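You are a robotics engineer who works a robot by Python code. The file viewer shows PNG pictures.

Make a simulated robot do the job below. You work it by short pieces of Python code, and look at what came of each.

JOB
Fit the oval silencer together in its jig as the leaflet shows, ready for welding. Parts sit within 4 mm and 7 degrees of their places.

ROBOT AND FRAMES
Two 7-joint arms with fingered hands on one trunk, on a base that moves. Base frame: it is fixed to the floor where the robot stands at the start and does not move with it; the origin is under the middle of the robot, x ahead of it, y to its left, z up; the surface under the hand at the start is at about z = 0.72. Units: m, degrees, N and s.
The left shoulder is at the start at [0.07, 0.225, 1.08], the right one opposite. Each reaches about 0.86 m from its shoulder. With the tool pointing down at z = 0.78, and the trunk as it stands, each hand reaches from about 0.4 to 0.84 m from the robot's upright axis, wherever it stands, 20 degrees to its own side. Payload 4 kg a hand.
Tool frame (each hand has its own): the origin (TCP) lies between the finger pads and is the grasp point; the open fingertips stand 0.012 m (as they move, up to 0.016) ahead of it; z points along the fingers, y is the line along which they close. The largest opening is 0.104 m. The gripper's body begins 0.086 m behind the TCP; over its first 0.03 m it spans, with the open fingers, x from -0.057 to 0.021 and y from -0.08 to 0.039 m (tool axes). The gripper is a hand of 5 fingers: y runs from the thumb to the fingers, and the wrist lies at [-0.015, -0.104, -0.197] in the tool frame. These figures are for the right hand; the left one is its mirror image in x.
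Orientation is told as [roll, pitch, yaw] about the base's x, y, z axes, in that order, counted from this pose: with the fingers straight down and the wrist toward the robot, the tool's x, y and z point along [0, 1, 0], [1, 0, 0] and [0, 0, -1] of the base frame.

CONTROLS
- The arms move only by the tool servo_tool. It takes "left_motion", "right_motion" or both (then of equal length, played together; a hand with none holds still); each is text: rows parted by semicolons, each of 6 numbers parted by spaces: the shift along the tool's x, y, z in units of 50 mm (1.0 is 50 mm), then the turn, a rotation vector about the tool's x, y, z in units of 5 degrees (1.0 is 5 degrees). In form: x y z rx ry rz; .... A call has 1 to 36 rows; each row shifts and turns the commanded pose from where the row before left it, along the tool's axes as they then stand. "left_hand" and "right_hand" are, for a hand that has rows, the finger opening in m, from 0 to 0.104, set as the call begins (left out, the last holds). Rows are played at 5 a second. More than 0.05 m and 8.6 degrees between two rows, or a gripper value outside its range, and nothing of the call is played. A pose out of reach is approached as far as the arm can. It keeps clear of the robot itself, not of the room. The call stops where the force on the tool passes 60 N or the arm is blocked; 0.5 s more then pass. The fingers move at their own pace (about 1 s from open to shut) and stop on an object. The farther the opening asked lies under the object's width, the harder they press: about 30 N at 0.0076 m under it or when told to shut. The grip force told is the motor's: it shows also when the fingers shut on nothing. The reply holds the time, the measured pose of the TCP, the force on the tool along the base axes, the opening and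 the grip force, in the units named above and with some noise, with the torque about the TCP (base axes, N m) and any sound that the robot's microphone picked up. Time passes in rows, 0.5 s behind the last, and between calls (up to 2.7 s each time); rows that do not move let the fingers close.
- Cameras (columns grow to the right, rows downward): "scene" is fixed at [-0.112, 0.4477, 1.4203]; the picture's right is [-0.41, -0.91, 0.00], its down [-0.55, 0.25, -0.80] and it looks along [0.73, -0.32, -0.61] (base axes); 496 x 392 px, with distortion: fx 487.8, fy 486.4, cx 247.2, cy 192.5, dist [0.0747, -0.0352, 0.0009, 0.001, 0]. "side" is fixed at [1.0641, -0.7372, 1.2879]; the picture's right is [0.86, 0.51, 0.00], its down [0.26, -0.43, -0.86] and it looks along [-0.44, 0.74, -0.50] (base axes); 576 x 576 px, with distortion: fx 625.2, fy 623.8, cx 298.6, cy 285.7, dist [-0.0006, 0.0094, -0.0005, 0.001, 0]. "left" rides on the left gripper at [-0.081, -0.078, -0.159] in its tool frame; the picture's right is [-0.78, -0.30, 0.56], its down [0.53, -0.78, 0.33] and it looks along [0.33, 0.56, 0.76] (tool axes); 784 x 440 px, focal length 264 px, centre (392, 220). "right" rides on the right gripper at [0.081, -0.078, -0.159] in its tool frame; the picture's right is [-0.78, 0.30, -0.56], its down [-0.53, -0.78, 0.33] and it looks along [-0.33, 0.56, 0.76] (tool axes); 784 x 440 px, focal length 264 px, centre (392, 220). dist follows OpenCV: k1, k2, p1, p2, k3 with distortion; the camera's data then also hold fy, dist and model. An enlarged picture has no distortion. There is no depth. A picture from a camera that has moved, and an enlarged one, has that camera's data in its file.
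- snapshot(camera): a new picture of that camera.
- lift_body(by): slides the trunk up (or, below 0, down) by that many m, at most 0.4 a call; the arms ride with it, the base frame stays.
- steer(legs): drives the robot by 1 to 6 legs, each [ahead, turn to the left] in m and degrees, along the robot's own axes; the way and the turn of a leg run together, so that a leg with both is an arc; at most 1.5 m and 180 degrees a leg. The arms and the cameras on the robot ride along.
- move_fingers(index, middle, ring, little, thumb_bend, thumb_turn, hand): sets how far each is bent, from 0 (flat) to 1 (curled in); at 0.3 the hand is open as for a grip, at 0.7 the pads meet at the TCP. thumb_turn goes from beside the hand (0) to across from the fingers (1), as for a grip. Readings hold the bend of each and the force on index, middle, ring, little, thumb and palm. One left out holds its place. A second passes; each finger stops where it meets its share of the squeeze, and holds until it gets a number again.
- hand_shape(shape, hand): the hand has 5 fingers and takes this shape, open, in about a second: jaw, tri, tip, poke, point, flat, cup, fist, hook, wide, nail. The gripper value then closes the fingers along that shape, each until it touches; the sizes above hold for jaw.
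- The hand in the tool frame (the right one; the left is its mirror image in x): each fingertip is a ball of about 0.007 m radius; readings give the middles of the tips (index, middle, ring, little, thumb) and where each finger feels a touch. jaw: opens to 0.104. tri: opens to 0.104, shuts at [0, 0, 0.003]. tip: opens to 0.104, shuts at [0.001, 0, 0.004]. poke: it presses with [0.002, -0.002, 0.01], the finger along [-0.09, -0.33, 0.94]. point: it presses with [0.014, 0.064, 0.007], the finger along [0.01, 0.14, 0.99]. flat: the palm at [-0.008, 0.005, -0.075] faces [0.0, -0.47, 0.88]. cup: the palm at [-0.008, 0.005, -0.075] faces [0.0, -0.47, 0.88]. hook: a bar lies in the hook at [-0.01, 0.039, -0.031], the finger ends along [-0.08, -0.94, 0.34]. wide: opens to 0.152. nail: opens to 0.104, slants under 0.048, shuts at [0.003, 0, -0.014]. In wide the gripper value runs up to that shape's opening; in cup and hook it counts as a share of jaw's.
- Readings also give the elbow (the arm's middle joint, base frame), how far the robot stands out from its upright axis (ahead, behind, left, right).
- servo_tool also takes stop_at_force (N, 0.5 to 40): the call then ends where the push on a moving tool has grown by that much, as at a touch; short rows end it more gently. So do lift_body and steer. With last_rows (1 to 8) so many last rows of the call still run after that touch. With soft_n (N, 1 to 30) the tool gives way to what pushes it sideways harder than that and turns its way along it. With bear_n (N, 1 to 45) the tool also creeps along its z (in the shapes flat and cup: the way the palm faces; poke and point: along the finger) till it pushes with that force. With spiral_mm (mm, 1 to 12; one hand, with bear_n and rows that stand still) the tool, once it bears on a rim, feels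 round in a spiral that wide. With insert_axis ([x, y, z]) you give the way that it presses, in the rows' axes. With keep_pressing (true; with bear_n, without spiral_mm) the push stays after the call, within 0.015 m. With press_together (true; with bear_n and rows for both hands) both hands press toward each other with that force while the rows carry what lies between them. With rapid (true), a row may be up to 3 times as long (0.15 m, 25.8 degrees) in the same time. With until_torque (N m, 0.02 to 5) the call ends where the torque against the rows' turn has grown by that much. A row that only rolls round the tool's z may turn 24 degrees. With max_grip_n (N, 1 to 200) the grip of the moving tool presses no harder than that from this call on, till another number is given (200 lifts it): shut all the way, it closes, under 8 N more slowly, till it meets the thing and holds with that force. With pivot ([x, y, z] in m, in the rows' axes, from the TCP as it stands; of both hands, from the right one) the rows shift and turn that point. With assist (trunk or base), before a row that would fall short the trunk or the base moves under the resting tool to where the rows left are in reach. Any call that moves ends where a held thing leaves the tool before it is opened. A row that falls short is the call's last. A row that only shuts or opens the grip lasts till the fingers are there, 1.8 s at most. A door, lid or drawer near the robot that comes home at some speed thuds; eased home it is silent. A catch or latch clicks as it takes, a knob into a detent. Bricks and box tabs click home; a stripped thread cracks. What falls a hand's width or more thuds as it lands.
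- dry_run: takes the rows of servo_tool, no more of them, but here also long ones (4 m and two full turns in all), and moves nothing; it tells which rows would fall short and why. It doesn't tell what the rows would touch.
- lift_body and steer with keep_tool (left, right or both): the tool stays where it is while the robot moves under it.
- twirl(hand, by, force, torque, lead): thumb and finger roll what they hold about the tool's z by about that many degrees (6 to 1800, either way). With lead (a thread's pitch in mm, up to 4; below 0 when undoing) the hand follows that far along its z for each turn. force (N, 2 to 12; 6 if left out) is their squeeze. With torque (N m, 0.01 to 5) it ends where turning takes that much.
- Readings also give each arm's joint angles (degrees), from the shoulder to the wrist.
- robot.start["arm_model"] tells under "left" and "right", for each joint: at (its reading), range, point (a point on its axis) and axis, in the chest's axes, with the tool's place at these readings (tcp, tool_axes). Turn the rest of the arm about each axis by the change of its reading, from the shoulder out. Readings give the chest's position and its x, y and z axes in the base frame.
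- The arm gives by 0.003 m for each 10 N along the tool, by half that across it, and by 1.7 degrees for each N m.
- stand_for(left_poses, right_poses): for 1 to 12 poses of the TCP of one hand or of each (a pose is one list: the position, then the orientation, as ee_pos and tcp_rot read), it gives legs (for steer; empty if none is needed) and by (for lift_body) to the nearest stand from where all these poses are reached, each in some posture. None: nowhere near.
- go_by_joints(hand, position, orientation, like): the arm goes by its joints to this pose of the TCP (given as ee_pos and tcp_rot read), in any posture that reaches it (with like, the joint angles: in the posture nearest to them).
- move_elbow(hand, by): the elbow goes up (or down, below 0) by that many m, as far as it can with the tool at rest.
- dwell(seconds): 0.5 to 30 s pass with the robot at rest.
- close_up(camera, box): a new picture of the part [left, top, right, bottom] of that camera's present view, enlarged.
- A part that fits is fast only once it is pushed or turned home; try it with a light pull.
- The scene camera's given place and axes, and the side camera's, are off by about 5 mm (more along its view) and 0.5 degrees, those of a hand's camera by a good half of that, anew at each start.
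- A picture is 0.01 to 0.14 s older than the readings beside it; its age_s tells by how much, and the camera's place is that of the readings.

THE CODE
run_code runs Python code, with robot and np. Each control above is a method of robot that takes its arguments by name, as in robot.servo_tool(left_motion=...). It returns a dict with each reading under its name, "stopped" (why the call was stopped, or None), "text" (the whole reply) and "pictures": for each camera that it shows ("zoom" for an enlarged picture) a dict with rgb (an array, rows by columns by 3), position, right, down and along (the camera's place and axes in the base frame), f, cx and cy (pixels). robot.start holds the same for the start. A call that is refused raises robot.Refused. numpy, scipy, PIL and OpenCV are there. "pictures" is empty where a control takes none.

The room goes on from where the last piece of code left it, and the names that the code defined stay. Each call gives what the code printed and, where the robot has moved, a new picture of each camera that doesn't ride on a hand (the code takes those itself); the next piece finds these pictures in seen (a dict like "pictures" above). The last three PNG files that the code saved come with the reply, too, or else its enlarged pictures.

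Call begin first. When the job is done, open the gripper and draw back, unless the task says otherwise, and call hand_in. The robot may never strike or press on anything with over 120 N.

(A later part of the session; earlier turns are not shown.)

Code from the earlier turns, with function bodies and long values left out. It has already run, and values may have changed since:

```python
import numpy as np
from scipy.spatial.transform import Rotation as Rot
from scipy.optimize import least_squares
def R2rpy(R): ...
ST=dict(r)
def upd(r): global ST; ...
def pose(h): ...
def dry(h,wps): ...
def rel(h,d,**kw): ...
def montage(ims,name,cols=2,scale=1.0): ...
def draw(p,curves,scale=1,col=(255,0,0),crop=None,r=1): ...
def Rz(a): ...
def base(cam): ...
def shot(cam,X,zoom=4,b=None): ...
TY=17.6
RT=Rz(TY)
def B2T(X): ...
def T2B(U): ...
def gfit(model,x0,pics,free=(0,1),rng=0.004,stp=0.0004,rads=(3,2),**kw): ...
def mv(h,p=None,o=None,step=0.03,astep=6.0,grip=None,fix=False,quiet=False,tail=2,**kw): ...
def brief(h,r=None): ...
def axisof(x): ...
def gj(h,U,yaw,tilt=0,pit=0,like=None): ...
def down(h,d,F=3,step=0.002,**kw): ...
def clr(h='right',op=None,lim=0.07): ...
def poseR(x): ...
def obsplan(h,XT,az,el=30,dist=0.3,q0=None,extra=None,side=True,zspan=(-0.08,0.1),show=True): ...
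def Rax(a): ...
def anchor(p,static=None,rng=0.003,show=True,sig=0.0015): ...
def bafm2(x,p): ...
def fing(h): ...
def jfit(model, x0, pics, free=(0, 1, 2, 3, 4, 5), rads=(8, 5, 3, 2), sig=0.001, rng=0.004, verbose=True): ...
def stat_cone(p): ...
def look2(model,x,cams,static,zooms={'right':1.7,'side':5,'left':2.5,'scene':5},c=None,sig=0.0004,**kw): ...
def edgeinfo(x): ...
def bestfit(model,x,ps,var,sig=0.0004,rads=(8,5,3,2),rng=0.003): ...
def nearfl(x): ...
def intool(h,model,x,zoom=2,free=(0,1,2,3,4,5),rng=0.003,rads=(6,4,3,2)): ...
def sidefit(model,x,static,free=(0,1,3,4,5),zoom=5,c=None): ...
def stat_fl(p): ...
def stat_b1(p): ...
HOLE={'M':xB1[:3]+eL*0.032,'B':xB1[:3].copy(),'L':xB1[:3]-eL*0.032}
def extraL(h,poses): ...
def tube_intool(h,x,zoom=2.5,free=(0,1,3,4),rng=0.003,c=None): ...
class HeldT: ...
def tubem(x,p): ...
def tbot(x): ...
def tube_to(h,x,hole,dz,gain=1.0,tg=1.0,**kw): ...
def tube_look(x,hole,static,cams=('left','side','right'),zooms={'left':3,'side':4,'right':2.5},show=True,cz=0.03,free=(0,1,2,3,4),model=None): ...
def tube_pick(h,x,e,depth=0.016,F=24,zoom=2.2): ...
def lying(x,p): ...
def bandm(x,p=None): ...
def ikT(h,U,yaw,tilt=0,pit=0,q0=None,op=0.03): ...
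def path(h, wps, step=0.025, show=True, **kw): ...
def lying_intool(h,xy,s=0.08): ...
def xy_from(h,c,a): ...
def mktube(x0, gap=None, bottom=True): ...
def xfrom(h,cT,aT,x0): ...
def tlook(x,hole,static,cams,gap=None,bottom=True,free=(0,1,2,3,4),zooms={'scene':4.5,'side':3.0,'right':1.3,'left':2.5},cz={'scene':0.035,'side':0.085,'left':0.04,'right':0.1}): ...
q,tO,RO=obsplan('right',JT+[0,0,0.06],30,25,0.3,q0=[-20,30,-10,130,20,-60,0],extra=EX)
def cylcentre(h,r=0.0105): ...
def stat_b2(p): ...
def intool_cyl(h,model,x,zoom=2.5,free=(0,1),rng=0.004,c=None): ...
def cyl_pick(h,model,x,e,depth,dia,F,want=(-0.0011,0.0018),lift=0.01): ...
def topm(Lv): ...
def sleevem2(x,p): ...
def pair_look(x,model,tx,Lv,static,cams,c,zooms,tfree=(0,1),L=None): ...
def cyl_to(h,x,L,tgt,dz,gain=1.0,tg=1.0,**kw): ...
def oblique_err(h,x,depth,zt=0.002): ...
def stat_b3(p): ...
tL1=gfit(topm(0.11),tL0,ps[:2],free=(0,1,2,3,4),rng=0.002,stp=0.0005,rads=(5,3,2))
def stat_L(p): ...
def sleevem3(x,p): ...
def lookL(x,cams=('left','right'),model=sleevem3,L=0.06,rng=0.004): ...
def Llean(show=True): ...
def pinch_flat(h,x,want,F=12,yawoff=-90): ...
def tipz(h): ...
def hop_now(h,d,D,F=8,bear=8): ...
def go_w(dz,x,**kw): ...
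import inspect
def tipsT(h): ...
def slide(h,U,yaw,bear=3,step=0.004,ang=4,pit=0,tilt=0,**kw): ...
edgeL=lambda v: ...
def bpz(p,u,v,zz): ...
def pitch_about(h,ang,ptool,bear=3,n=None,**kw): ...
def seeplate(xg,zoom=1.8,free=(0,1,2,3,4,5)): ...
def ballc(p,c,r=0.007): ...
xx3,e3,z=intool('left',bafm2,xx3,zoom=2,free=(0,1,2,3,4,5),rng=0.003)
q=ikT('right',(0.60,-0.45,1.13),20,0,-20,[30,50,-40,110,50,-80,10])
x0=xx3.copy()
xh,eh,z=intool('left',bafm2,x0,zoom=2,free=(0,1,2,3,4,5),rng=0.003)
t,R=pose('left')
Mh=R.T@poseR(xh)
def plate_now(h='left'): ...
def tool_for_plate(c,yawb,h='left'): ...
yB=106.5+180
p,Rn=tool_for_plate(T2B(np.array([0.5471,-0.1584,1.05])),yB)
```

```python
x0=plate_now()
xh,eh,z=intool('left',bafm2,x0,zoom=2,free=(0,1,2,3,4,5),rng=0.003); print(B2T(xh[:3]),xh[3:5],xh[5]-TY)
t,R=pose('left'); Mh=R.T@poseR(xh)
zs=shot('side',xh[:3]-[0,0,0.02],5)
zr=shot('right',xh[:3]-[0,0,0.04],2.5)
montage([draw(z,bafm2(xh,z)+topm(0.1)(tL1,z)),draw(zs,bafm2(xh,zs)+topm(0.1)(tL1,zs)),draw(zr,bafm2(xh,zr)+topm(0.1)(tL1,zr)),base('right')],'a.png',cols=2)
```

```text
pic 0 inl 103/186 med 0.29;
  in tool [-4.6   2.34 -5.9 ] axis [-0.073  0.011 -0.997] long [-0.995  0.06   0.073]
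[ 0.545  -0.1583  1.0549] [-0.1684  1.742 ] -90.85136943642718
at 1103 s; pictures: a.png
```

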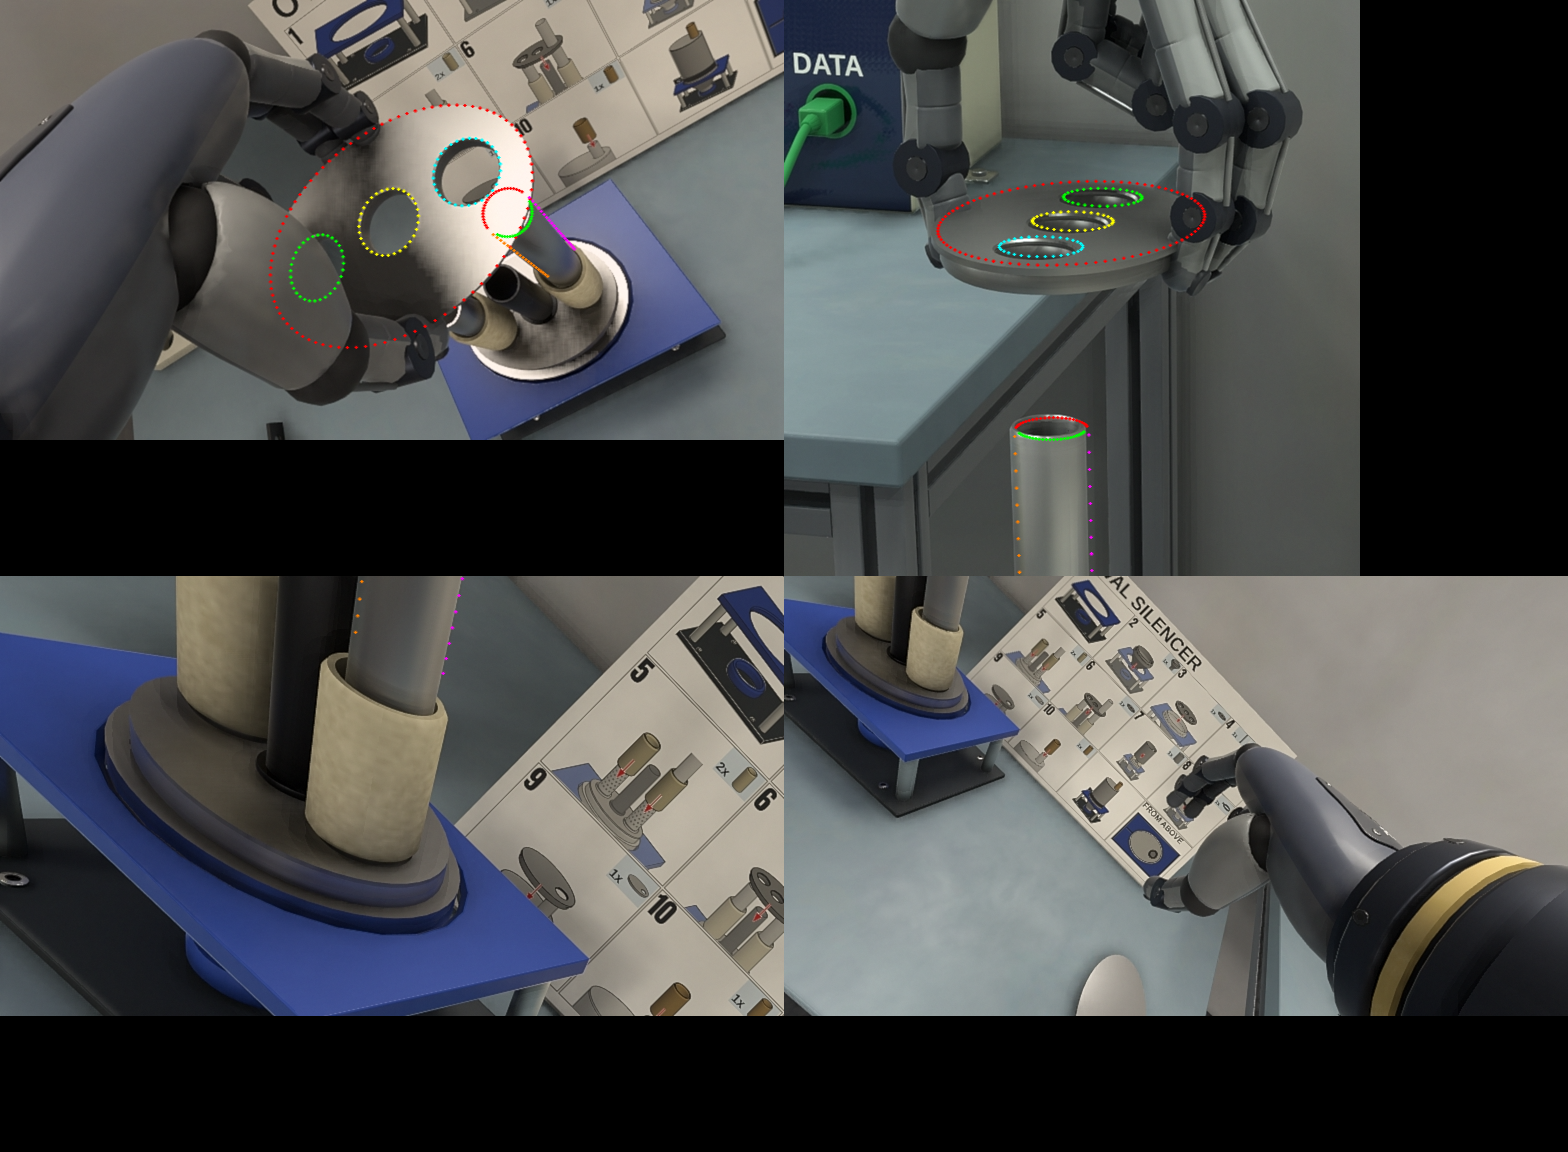

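```python
q,tt,RR=obsplan('right',(0.5465,-0.175,0.96),az=50,el=15,dist=0.25,q0=[20,60,-40,120,30,-60,10])
print(dry('right',[(T2B(tt),RT@RR)]))
print(dry('right',[(T2B(tO+[0,-0.02,0.08]),RT@RO)]))
```

```text
obs [-34.  22.  -0. 109.  87. -27.   8.] cost 0.06 tcp [ 0.479 -0.266  0.878] [ 68.  11. -19.] az 50 el 15 d 0.25 px [232. 193.] elbow [ 0.04 -0.45  1.06]
every row is in reach
right fingertips at the last pose, as now bent (base frame): [[0.57, -0.102, 0.879], [0.568, -0.108, 0.862], [0.527, -0.168, 0.877], [0.523, -0.179, 0.87], [0.5, -0.104, 0.884]]
every row is in reach
right fingertips at the last pose, as now bent (base frame): [[0.576, -0.159, 0.984], [0.584, -0.174, 0.978], [0.534, -0.226, 0.996], [0.535, -0.239, 0.996], [0.52, -0.18, 0.946]]
at 1103 s; pictures: scene, side
```

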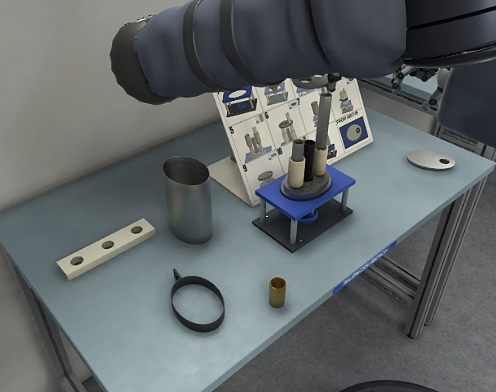

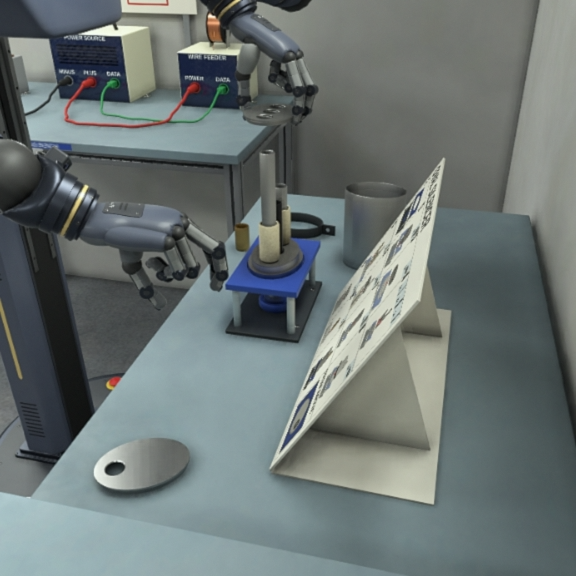

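```python
r=path('right',[(tO+[-0.01,-0.05,0.06],RT@RO),(tO+[0,-0.02,0.06],RT@RO)],step=0.02)
p,Rn=tool_for_plate(T2B(np.array([0.5471,-0.1584,1.024])),yB)
r=mv('left',p,Rn,step=0.005,quiet=True); brief('left'); clr('left')
x0=plate_now()
z=shot('left',x0[:3],2); zs=shot('side',x0[:3]-[0,0,0.02],5); zr=shot('right',x0[:3]-[0,0,0.04],2.2)
montage([draw(p_,bafm2(x0,p_)+topm(0.1)(tL1,p_)) for p_ in (z,zs,zr)],'a.png',cols=2)
```

```text
T [ 0.4612 -0.3639  0.947 ] elbow [ 0.24 -0.65  1.28] q [49, 81, -125, 127, -76, -60, 157] {}
  T [ 0.4716 -0.332   0.9471] elbow [ 0.26 -0.64  1.25] q [48, 76, -123, 129, -68, -62, 150] {}
left t=1107.6 pos=[0.5661, 0.019, 1.0167] rot=[-4.1, -0.7, 13.4] F=[0.18, -0.33, -1.15] T=[-0.02, 0.03, -0.03] w=0.0582 g=7.6
  T [ 0.5453 -0.1531  1.0167] elbow [0.48 0.19 1.18] q [63, 14, -88, 118, 27, -97, 93] {'tubeL': (0.025, 0)}
at 1108 s; pictures: scene, side, a.png
```

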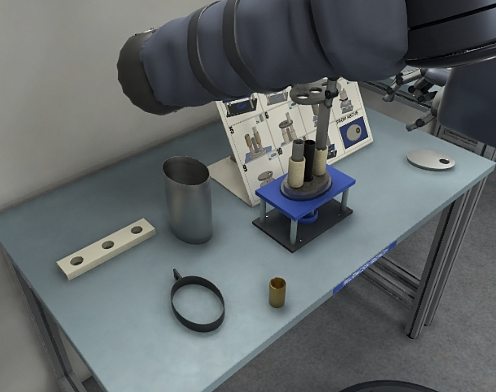

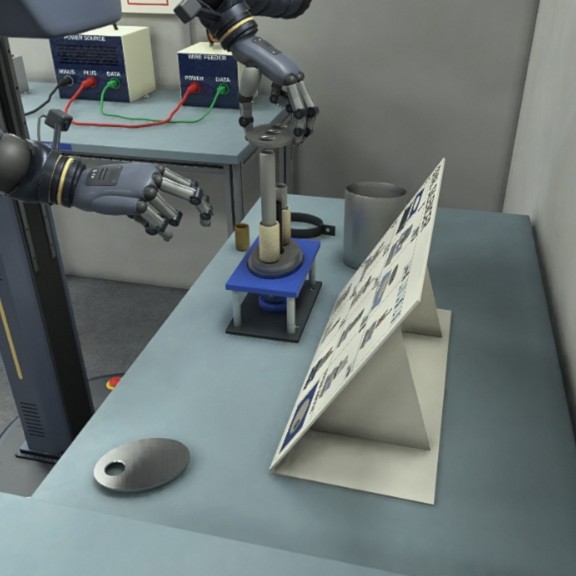

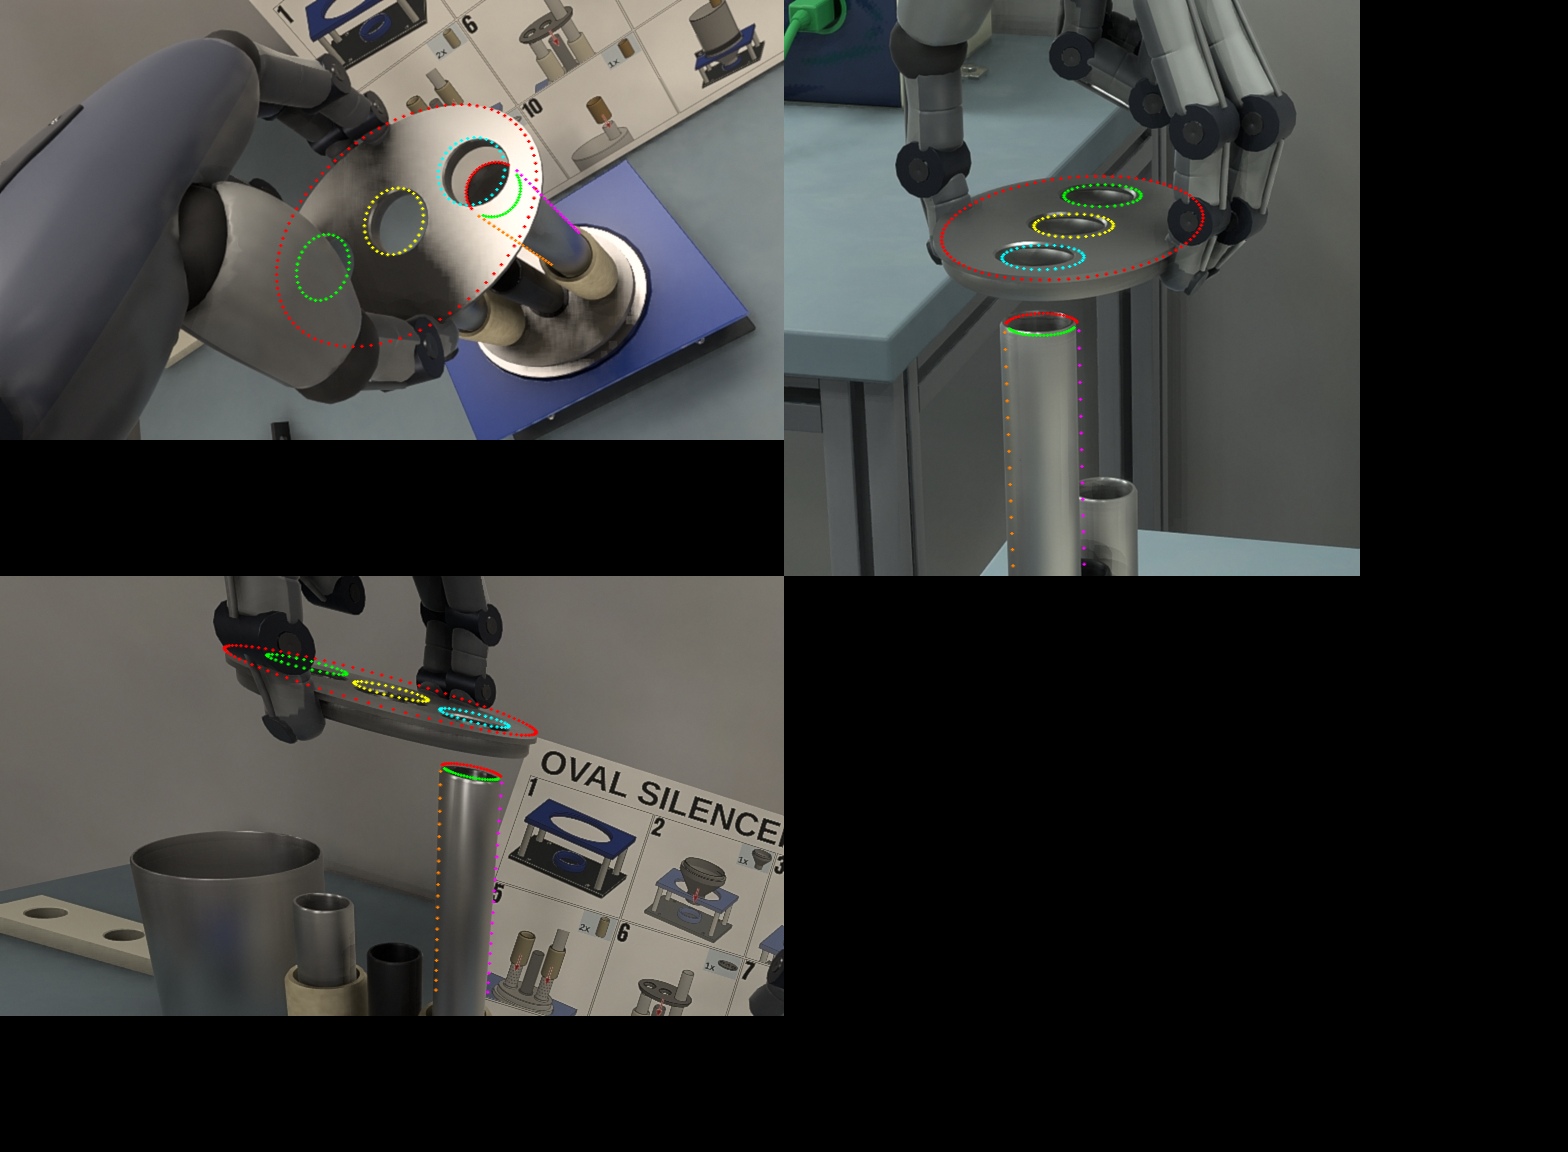

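```python
def nearell(p,c,a,b,R,n=90,near=True,m=0.15):
    th=np.linspace(0,2*np.pi,n,endpoint=False)
    d=R.T@(np.array(p['position'])-c); a0=np.arctan2(d[1]*a,d[0]*b) if False else np.arctan2(d[1]/b,d[0]/a)
    if not near: a0+=np.pi
    th=a0+np.linspace(-np.pi/2+m,np.pi/2-m,n//2)
    return c+np.outer(a*np.cos(th),R[:,0])+np.outer(b*np.sin(th),R[:,1])
SPG=[0.0505,0.0345]
def bafm3(x,p):
    R=poseR(x); c=x[:3]; u=R[:,0]
    if p['cam']=='left': return bafm2(x,p)
    out=bafm2(x,p) if p['cam']!='right' else [nearell(p,c,x[6],x[7],R,near=False),nearell(p,c,x[6],x[7],R)]
    return out+[nearell(p,c-R[:,2]*0.008,SPG[0],SPG[1],R)]
def statT(p): return topm(0.08)(tL1,p)
def lookP(x0,stat=statT,cams=('right','side','left'),show=True):
    ps=[]
    for cam in cams:
        p_=shot(cam,x0[:3]-[0,0,{'left':0,'side':0.02,'right':0.03}[cam]],{'left':2,'side':5,'right':2.4}[cam])
        ps.append(anchor(p_,stat,show=False) if cam!='left' else p_)
    return ps
ps=lookP(x0)
xa=gfit(bafm3,x0,ps[:2],free=(0,1,2,3,4,5),rng=0.003,stp=0.0005,rads=(6,4,3,2))
def holeerr(x):
    R=poseR(x); out={}
    u=R[:,0]*np.sign(B2T(R[:,0])[1])
    for k,s in (('L',-1),('B',0),('M',1)):
        c=B2T(x[:3]+s*0.032*u-R[:,2]*0.008); ref=np.array(HOLE[k][:2]) if k!='L' else B2T(tL1[:3])[:2]
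        out[k]=np.r_[(c[:2]-ref)*1000,c[2]].round(4)
    print('  holes',{k:(round(v[0],1),round(v[1],1),v[2]) for k,v in out.items()},'lean',np.degrees(B2T(R[:,2])[:2]).round(1)); return out
holeerr(x0); holeerr(xa)
montage([draw(p_,bafm3(xa,p_)+statT(p_)) for p_ in ps],'a.png',cols=2)
```

```text
 pic 0 inl 75/135 med 0.42; pic 1 inl 105/231 med 0.31;
  holes {'L': (np.float64(0.8), np.float64(0.3), np.float64(1.0149)), 'B': (np.float64(-22.1), np.float64(-171.8), np.float64(1.0149)), 'M': (np.float64(-12.6), np.float64(-170.5), np.float64(1.015))} lean [-0.1 -0.1]
  holes {'L': (np.float64(-0.2), np.float64(-2.2), np.float64(1.0149)), 'B': (np.float64(-22.7), np.float64(-174.3), np.float64(1.0144)), 'M': (np.float64(-12.9), np.float64(-173.0), np.float64(1.0139))} lean [0.5 0.9]
at 1108 s; pictures: a.png
```

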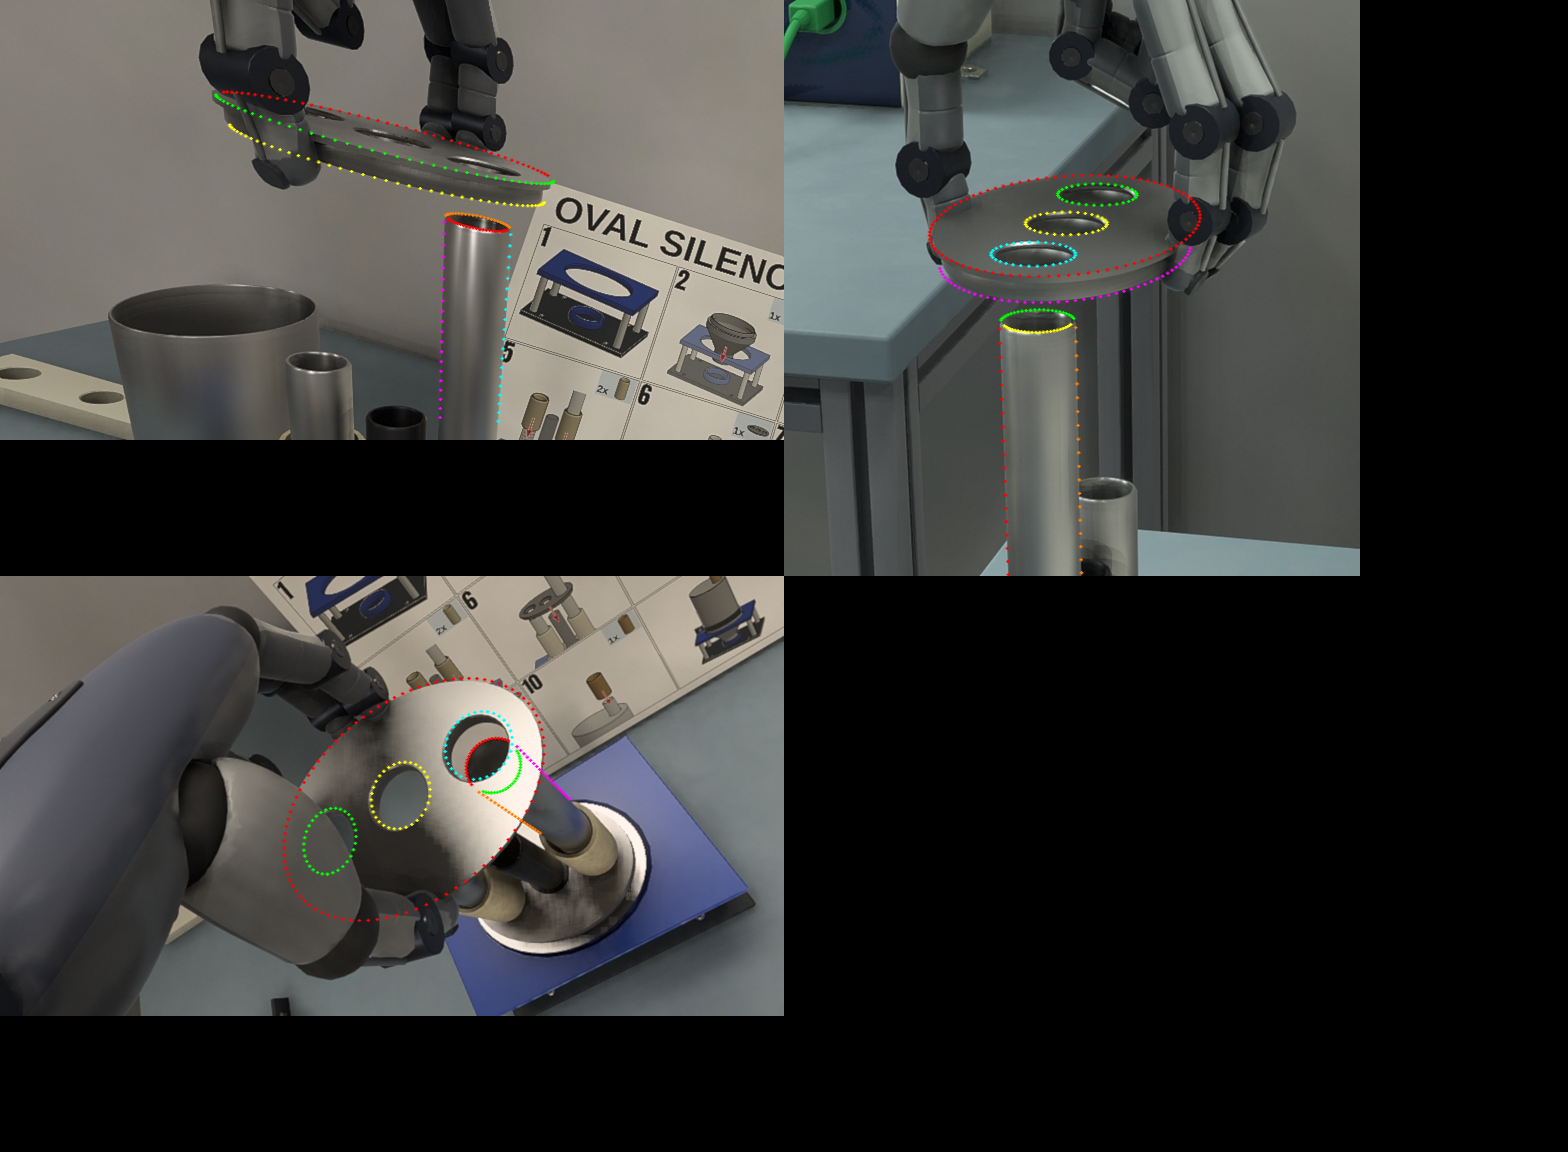

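```python
def holeerr(x):
    R=poseR(x); out={}
    u=R[:,0]*np.sign(B2T(R[:,0])[1])
    for k,s in (('L',-1),('B',0),('M',1)):
        c=B2T(x[:3]+s*0.032*u-R[:,2]*0.008); ref=B2T(np.r_[HOLE[k][:2],0])[:2] if k!='L' else B2T(tL1[:3])[:2]
        out[k]=np.r_[(c[:2]-ref)*1000,c[2]].round(4)
    print('  holes',{k:(float(round(v[0],1)),float(round(v[1],1)),float(v[2])) for k,v in out.items()},'lean',np.degrees(B2T(R[:,2])[:2]).round(1)); return out
def nudgeP(x,dT,h='left',dR=None,**kw):
    t0,R0_=pose(h)
    r=mv(h,t0+T2B(np.array(dT,float)),R0_ if dR is None else dR@R0_,quiet=True,**kw)
    t1,R1=pose(h); x=x.copy(); D=R1@R0_.T; x[:3]=t1+D@(x[:3]-t0); Rw_=D@poseR(x)
    f=lambda v:(poseR(np.r_[x[:3],v,x[6:]])-Rw_).ravel()
    x[3:6]=least_squares(f,x[3:6]).x; return x,r
holeerr(xa)
x0,r=nudgeP(xa,[0.0,0.0014,-0.008],step=0.002); brief('left')
ps=lookP(x0)
xa=gfit(bafm3,x0,ps[:2],free=(0,1,2,3,4,5),rng=0.002,stp=0.0005,rads=(4,3,2)); holeerr(x0); holeerr(xa)
hz=shot('left',tL1[:3]+[0,0,0.008],6); rz=shot('right',tL1[:3]+[0,0,0.004],6); sz=shot('side',tL1[:3]+[0,0,0.004],10)
montage([draw(ps[0],bafm3(xa,ps[0])+statT(ps[0])),hz,rz,sz['rgb'][60:500]],'a.png',cols=2)
```

```text
holes {'L': (-0.2, -2.2, 1.0149), 'B': (-0.4, -1.5, 1.0144), 'M': (-0.3, -1.5, 1.0139)} lean [0.5 0.9]
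left t=1109.1 pos=[0.5656, 0.0213, 1.0081] rot=[-4.1, -0.7, 13.4] F=[0.09, 0.42, -1.1] T=[0.05, 0.01, 0.0] w=0.0582 g=7.5
 pic 0 inl 74/135 med 0.41; pic 1 inl 115/231 med 0.35;
  holes {'L': (0.1, 0.2, 1.0063), 'B': (-0.2, 0.8, 1.0058), 'M': (-0.1, 0.8, 1.0053)} lean [0.5 0.9]
  holes {'L': (0.2, -1.6, 1.007), 'B': (-0.4, -0.9, 1.0064), 'M': (-0.6, -0.9, 1.0059)} lean [0.4 1. ]
at 1109 s; pictures: scene, side, a.png
```

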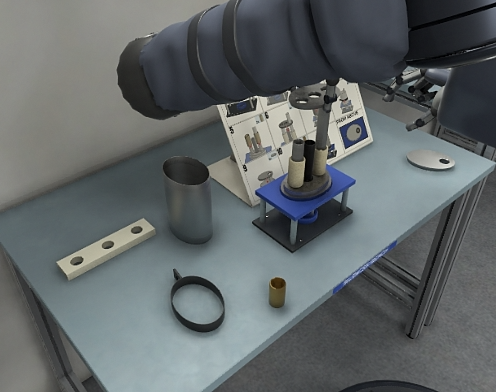

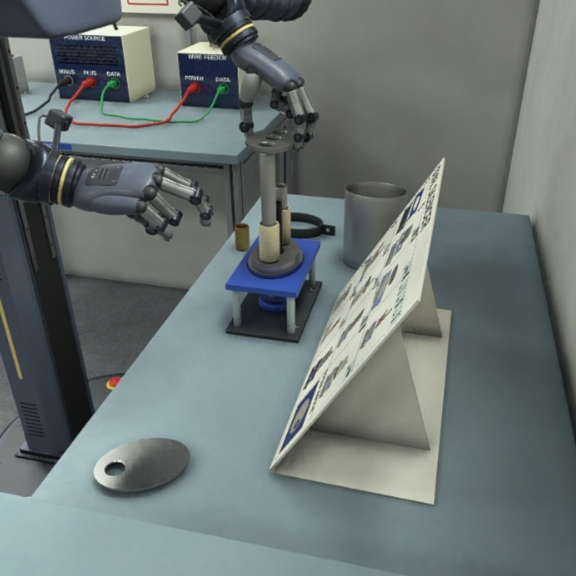

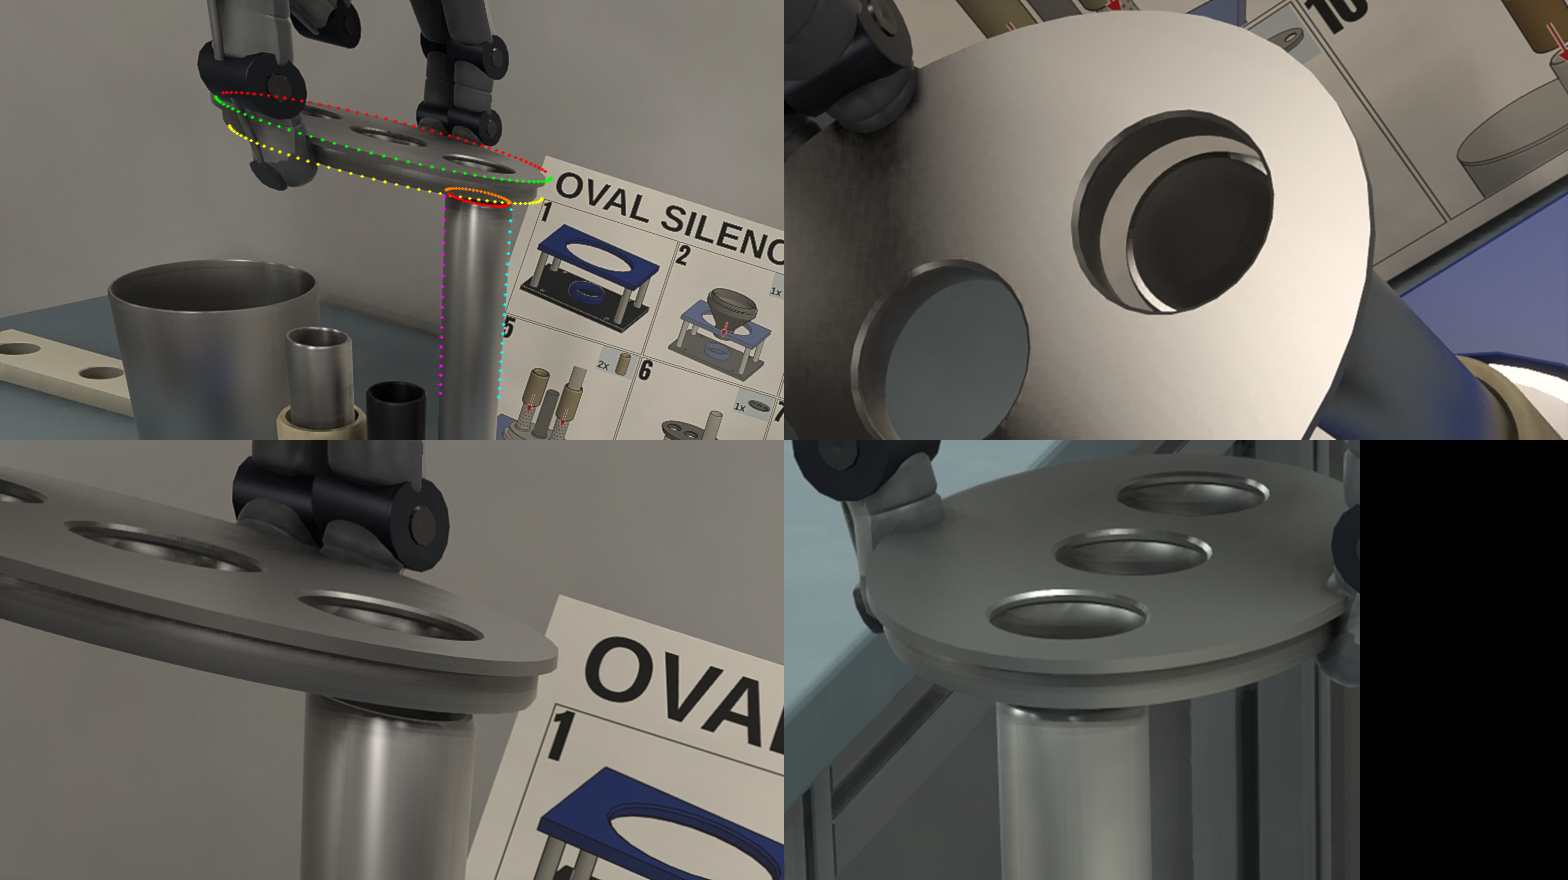

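```python
t0,R0_=pose('left')
r=down('left',0.018,F=2,step=0.0015); fing('left')
x0=xa.copy(); x0[:3]+=pose('left')[0]-t0
hz=shot('left',x0[:3],2.2); rz=shot('right',x0[:3]-[0,0,0.03],2.4); sz=shot('side',x0[:3]-[0,0,0.02],5)
xh,eh,z=intool('left',bafm2,x0,zoom=2,free=(0,1,2,3,4,5),rng=0.003)
montage([hz,rz,sz['rgb'][60:500]],'a.png',cols=2)
```

```text
left t=1111.9 pos=[0.5665, 0.0208, 0.9904] rot=[-4.1, -0.7, 13.4] F=[0.0, 0.3, -1.7] T=[0.02, -0.03, 0.02] w=0.0581 g=7.7
  ff [4.2, 2.5, 0.0, 0.0, 6.7, 0.1] bend [0.47, 0.47, 1.0, 1.0, 0.48, 1.0] I[-8.3, 36.6, 3.9]/[-9.4, 37.2, -0.7] M[8.5, 37.2, 5.3]/[6.2, 32.5, 3.1] T[0.6, -36.8, 3.0]/[-0.7, -35.9, -4.2]
 pic 0 inl 93/186 med 0.24;
  in tool [-7.04  0.67 -7.36] axis [-0.057  0.012 -0.998] long [-0.997  0.051  0.058]
at 1112 s; pictures: scene, side, a.png
```

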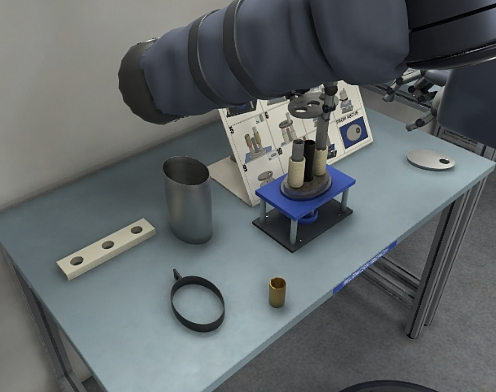

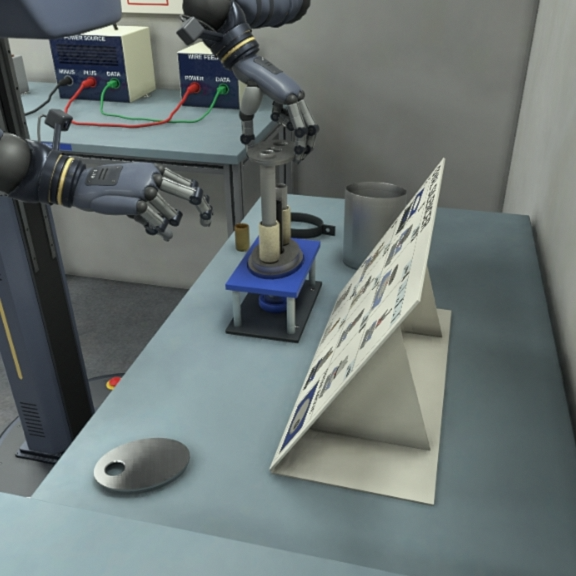

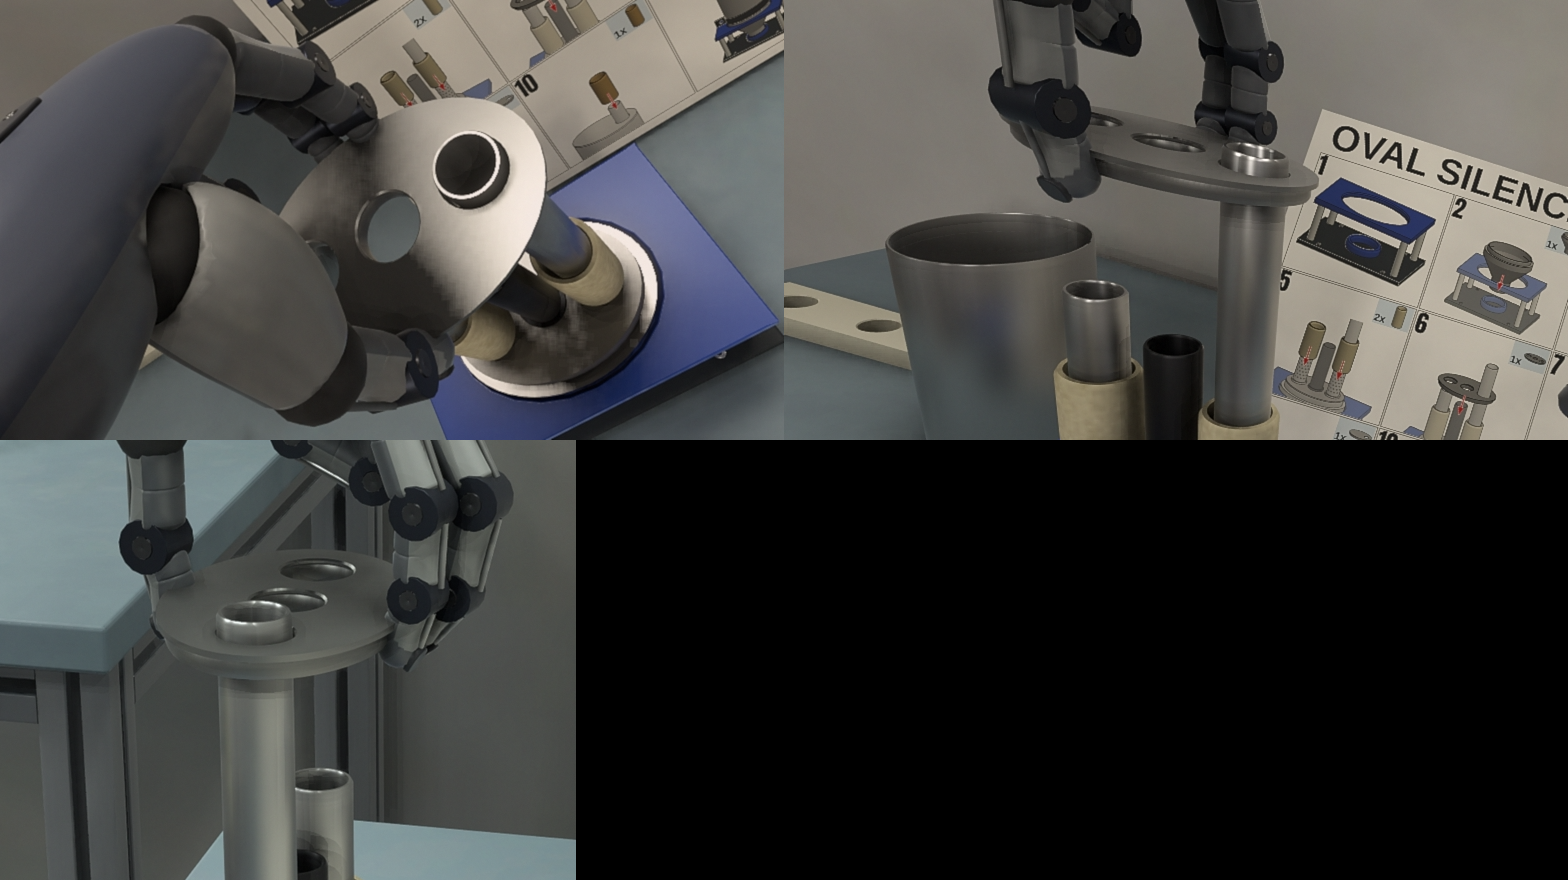

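```python
t0,R0_=pose('left')
r=down('left',0.056,F=2.5,step=0.003); fing('left'); clr('left')
x0=xh.copy(); x0[:3]+=pose('left')[0]-t0
xh,eh,z=intool('left',bafm2,x0,zoom=2,free=(0,1,2,3,4,5),rng=0.003); holeerr(xh)
tM=np.r_[HOLE['M'][:2],0.93]
rz=shot('right',xh[:3],2.0); r2=shot('right',tM,6); sz=shot('side',xh[:3],5)
montage([z,rz,r2,sz['rgb'][60:500]],'a.png',cols=2)
```

```text
left t=1116.2 pos=[0.5668, 0.0209, 0.9352] rot=[-4.1, -0.7, 13.4] F=[-0.3, -0.2, -1.3] T=[0.02, -0.01, -0.03] w=0.0570 g=7.7
  ff [4.5, 1.6, 0.0, 0.1, 6.3, 0.0] bend [0.47, 0.48, 1.0, 1.0, 0.5, 1.0] I[-8.3, 36.6, 3.9]/[-8.4, 37.4, -1.7] M[8.8, 34.6, 3.9]/[8.1, 34.1, 0.1] T[0.5, -35.8, 2.2]/[0.0, -35.6, -3.2]
  T [ 0.5466 -0.1515  0.9352] elbow [0.46 0.2  1.15] q [58, 15, -95, 110, 18, -87, 96] {'tubeL': (0.015, 10), 'tubeB': (0.022, 0), 'tubeM': (0.02, 1), 'slM': (0.037, 1), 'slL': (0.04, 0)}
 pic 0 inl 80/186 med 0.21;
  in tool [-7.38  2.08 -6.78] axis [-0.174 -0.002 -0.985] long [-0.984  0.034  0.173]
  holes {'L': (1.0, 0.2, 0.9313), 'B': (1.2, 0.7, 0.9346), 'M': (1.7, 0.5, 0.9378)} lean [-1.3 -5.8]
at 1116 s; pictures: scene, side, a.png
```

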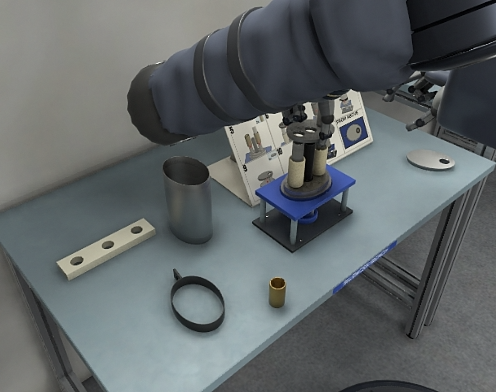

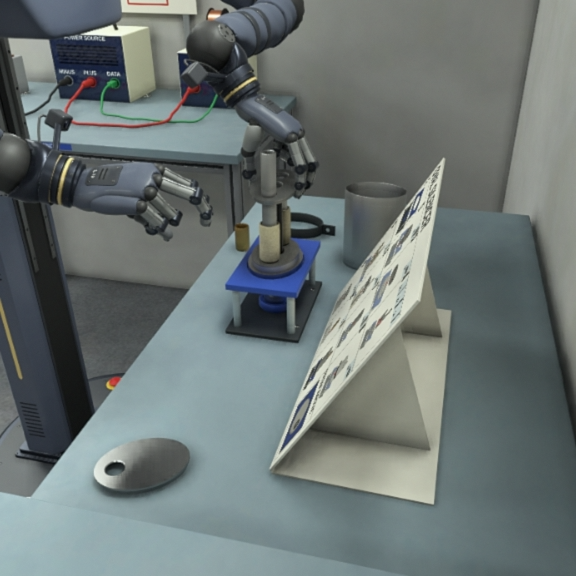

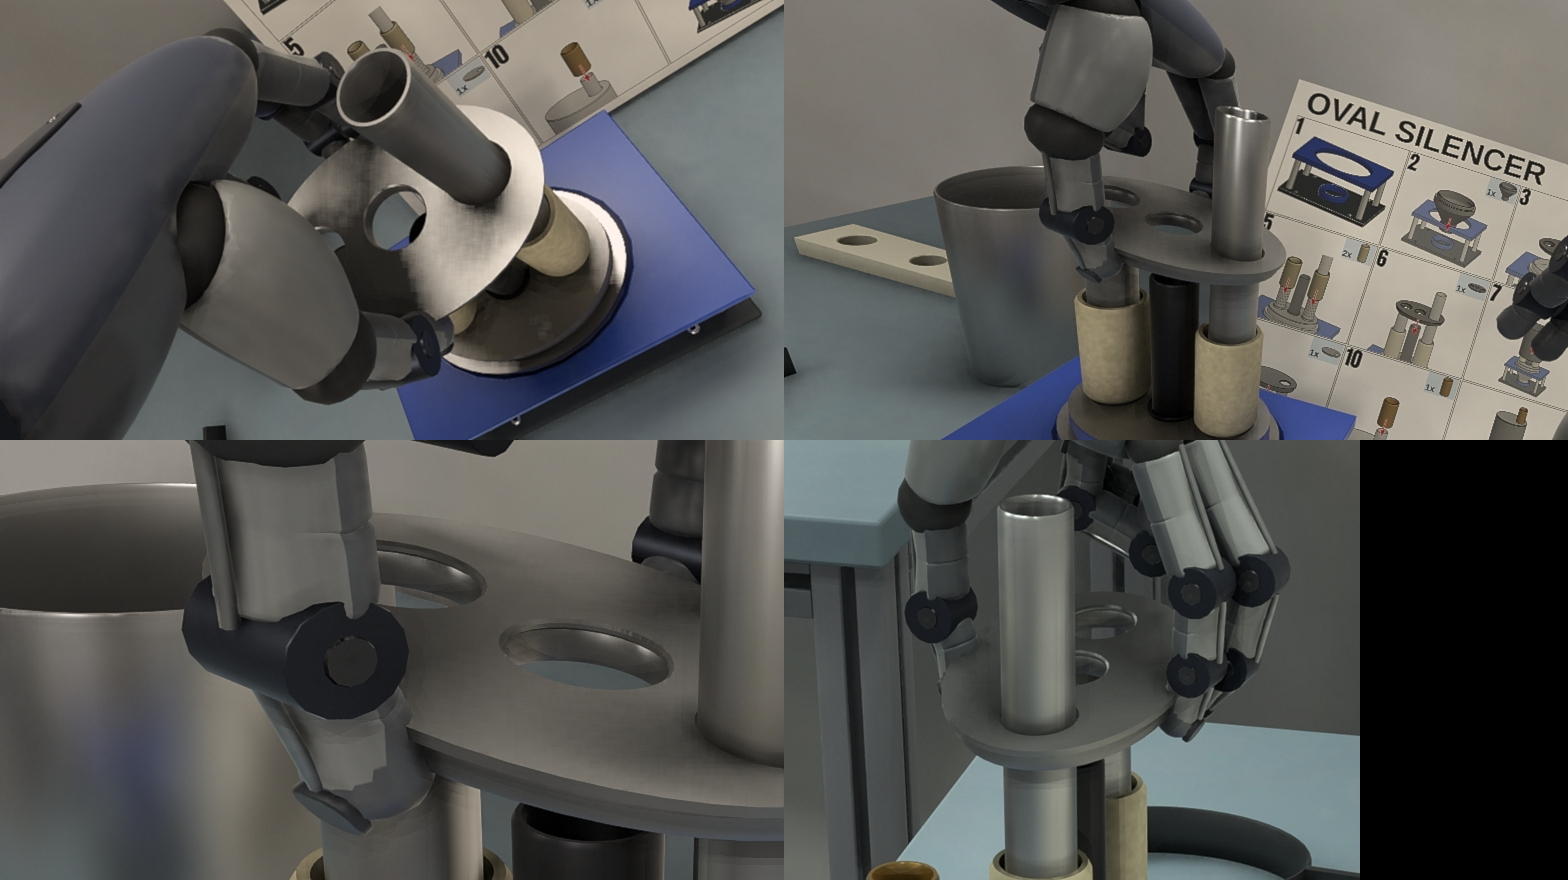

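```python
def level(x,about,gain=1.0,dT=(0,0,0),h='left'):
    a=axisof(x); rv=np.cross(a,[0,0,1.])*gain; dR=Rot.from_rotvec(rv).as_matrix()
    t,R=pose(h); d=about+dR@(t-about)-t
    return nudgeP(x,B2T(d)+np.array(dT),h,dR=dR,step=0.002)
R=poseR(xh); u=R[:,0]*np.sign(B2T(R[:,0])[1]); cL=xh[:3]-0.032*u-R[:,2]*0.004
x0,r=level(xh,cL,0.9,dT=(0,0,0.002)); brief('left'); fing('left')
xh,eh,z=intool('left',bafm2,x0,zoom=2,free=(0,1,2,3,4,5),rng=0.003); holeerr(xh)
t0,R0_=pose('left')
r=down('left',0.016,F=2.0,step=0.0015); fing('left'); clr('left')
x0=xh.copy(); x0[:3]+=pose('left')[0]-t0
xh,eh,z=intool('left',bafm2,x0,zoom=2,free=(0,1,2,3,4,5),rng=0.003); holeerr(xh)
rz=shot('right',xh[:3],2.0); r2=shot('right',tM,5); sz=shot('side',xh[:3],5)
montage([z,rz,r2,sz['rgb'][60:500]],'a.png',cols=2)
```

```text
left t=1117.1 pos=[0.5675, 0.0212, 0.9335] rot=[-9.4, 0.3, 13.3] F=[0.04, -0.34, -1.44] T=[0.0, -0.01, -0.02] w=0.0563 g=7.6
  ff [4.7, 1.3, 0.1, 0.0, 6.2, 0.0] bend [0.47, 0.49, 1.0, 1.0, 0.5, 1.0] I[-8.3, 36.6, 3.9]/[-8.8, 37.7, -2.0] M[8.8, 34.6, 3.9]/[8.0, 34.2, -1.9] T[0.5, -35.8, 2.2]/[0.0, -36.1, -4.3]
 pic 0 inl 90/186 med 0.22;
  in tool [-7.79  1.31 -7.38] axis [-0.239 -0.021 -0.971] long [-0.971  0.036  0.238]
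  holes {'L': (1.1, 0.4, 0.9316), 'B': (1.3, 1.0, 0.9341), 'M': (2.0, 0.9, 0.9365)} lean [-1.3 -4.3]
left t=1119.7 pos=[0.5677, 0.0205, 0.9186] rot=[-9.4, 0.3, 13.2] F=[-0.1, -0.6, -1.5] T=[0.01, 0.03, -0.01] w=0.0566 g=7.8
  ff [4.6, 1.0, 0.0, 0.0, 5.8, 0.1] bend [0.47, 0.49, 1.0, 1.0, 0.49, 1.0] I[-8.3, 36.6, 3.9]/[-9.6, 37.8, -3.1] M[7.9, 35.1, 3.9]/[7.3, 34.0, -2.1] T[0.8, -36.3, 3.8]/[-0.1, -34.3, -4.7]
  T [ 0.5473 -0.1521  0.9186] elbow [0.45 0.21 1.14] q [54, 18, -95, 110, 16, -80, 97] {'tubeL': (0.019, 10), 'tubeB': (0.016, 0), 'tubeM': (0.015, 2), 'slM': (0.025, 1), 'slL': (0.028, 0)}
 pic 0 inl 83/186 med 0.23;
  in tool [-8.17  0.85 -6.71] axis [-0.248 -0.029 -0.968] long [-0.969  0.023  0.248]
  holes {'L': (0.1, -0.6, 0.9158), 'B': (0.8, -0.1, 0.9186), 'M': (1.9, -0.2, 0.9213)} lean [-1.7 -4.9]
at 1120 s; pictures: scene, side, a.png
```

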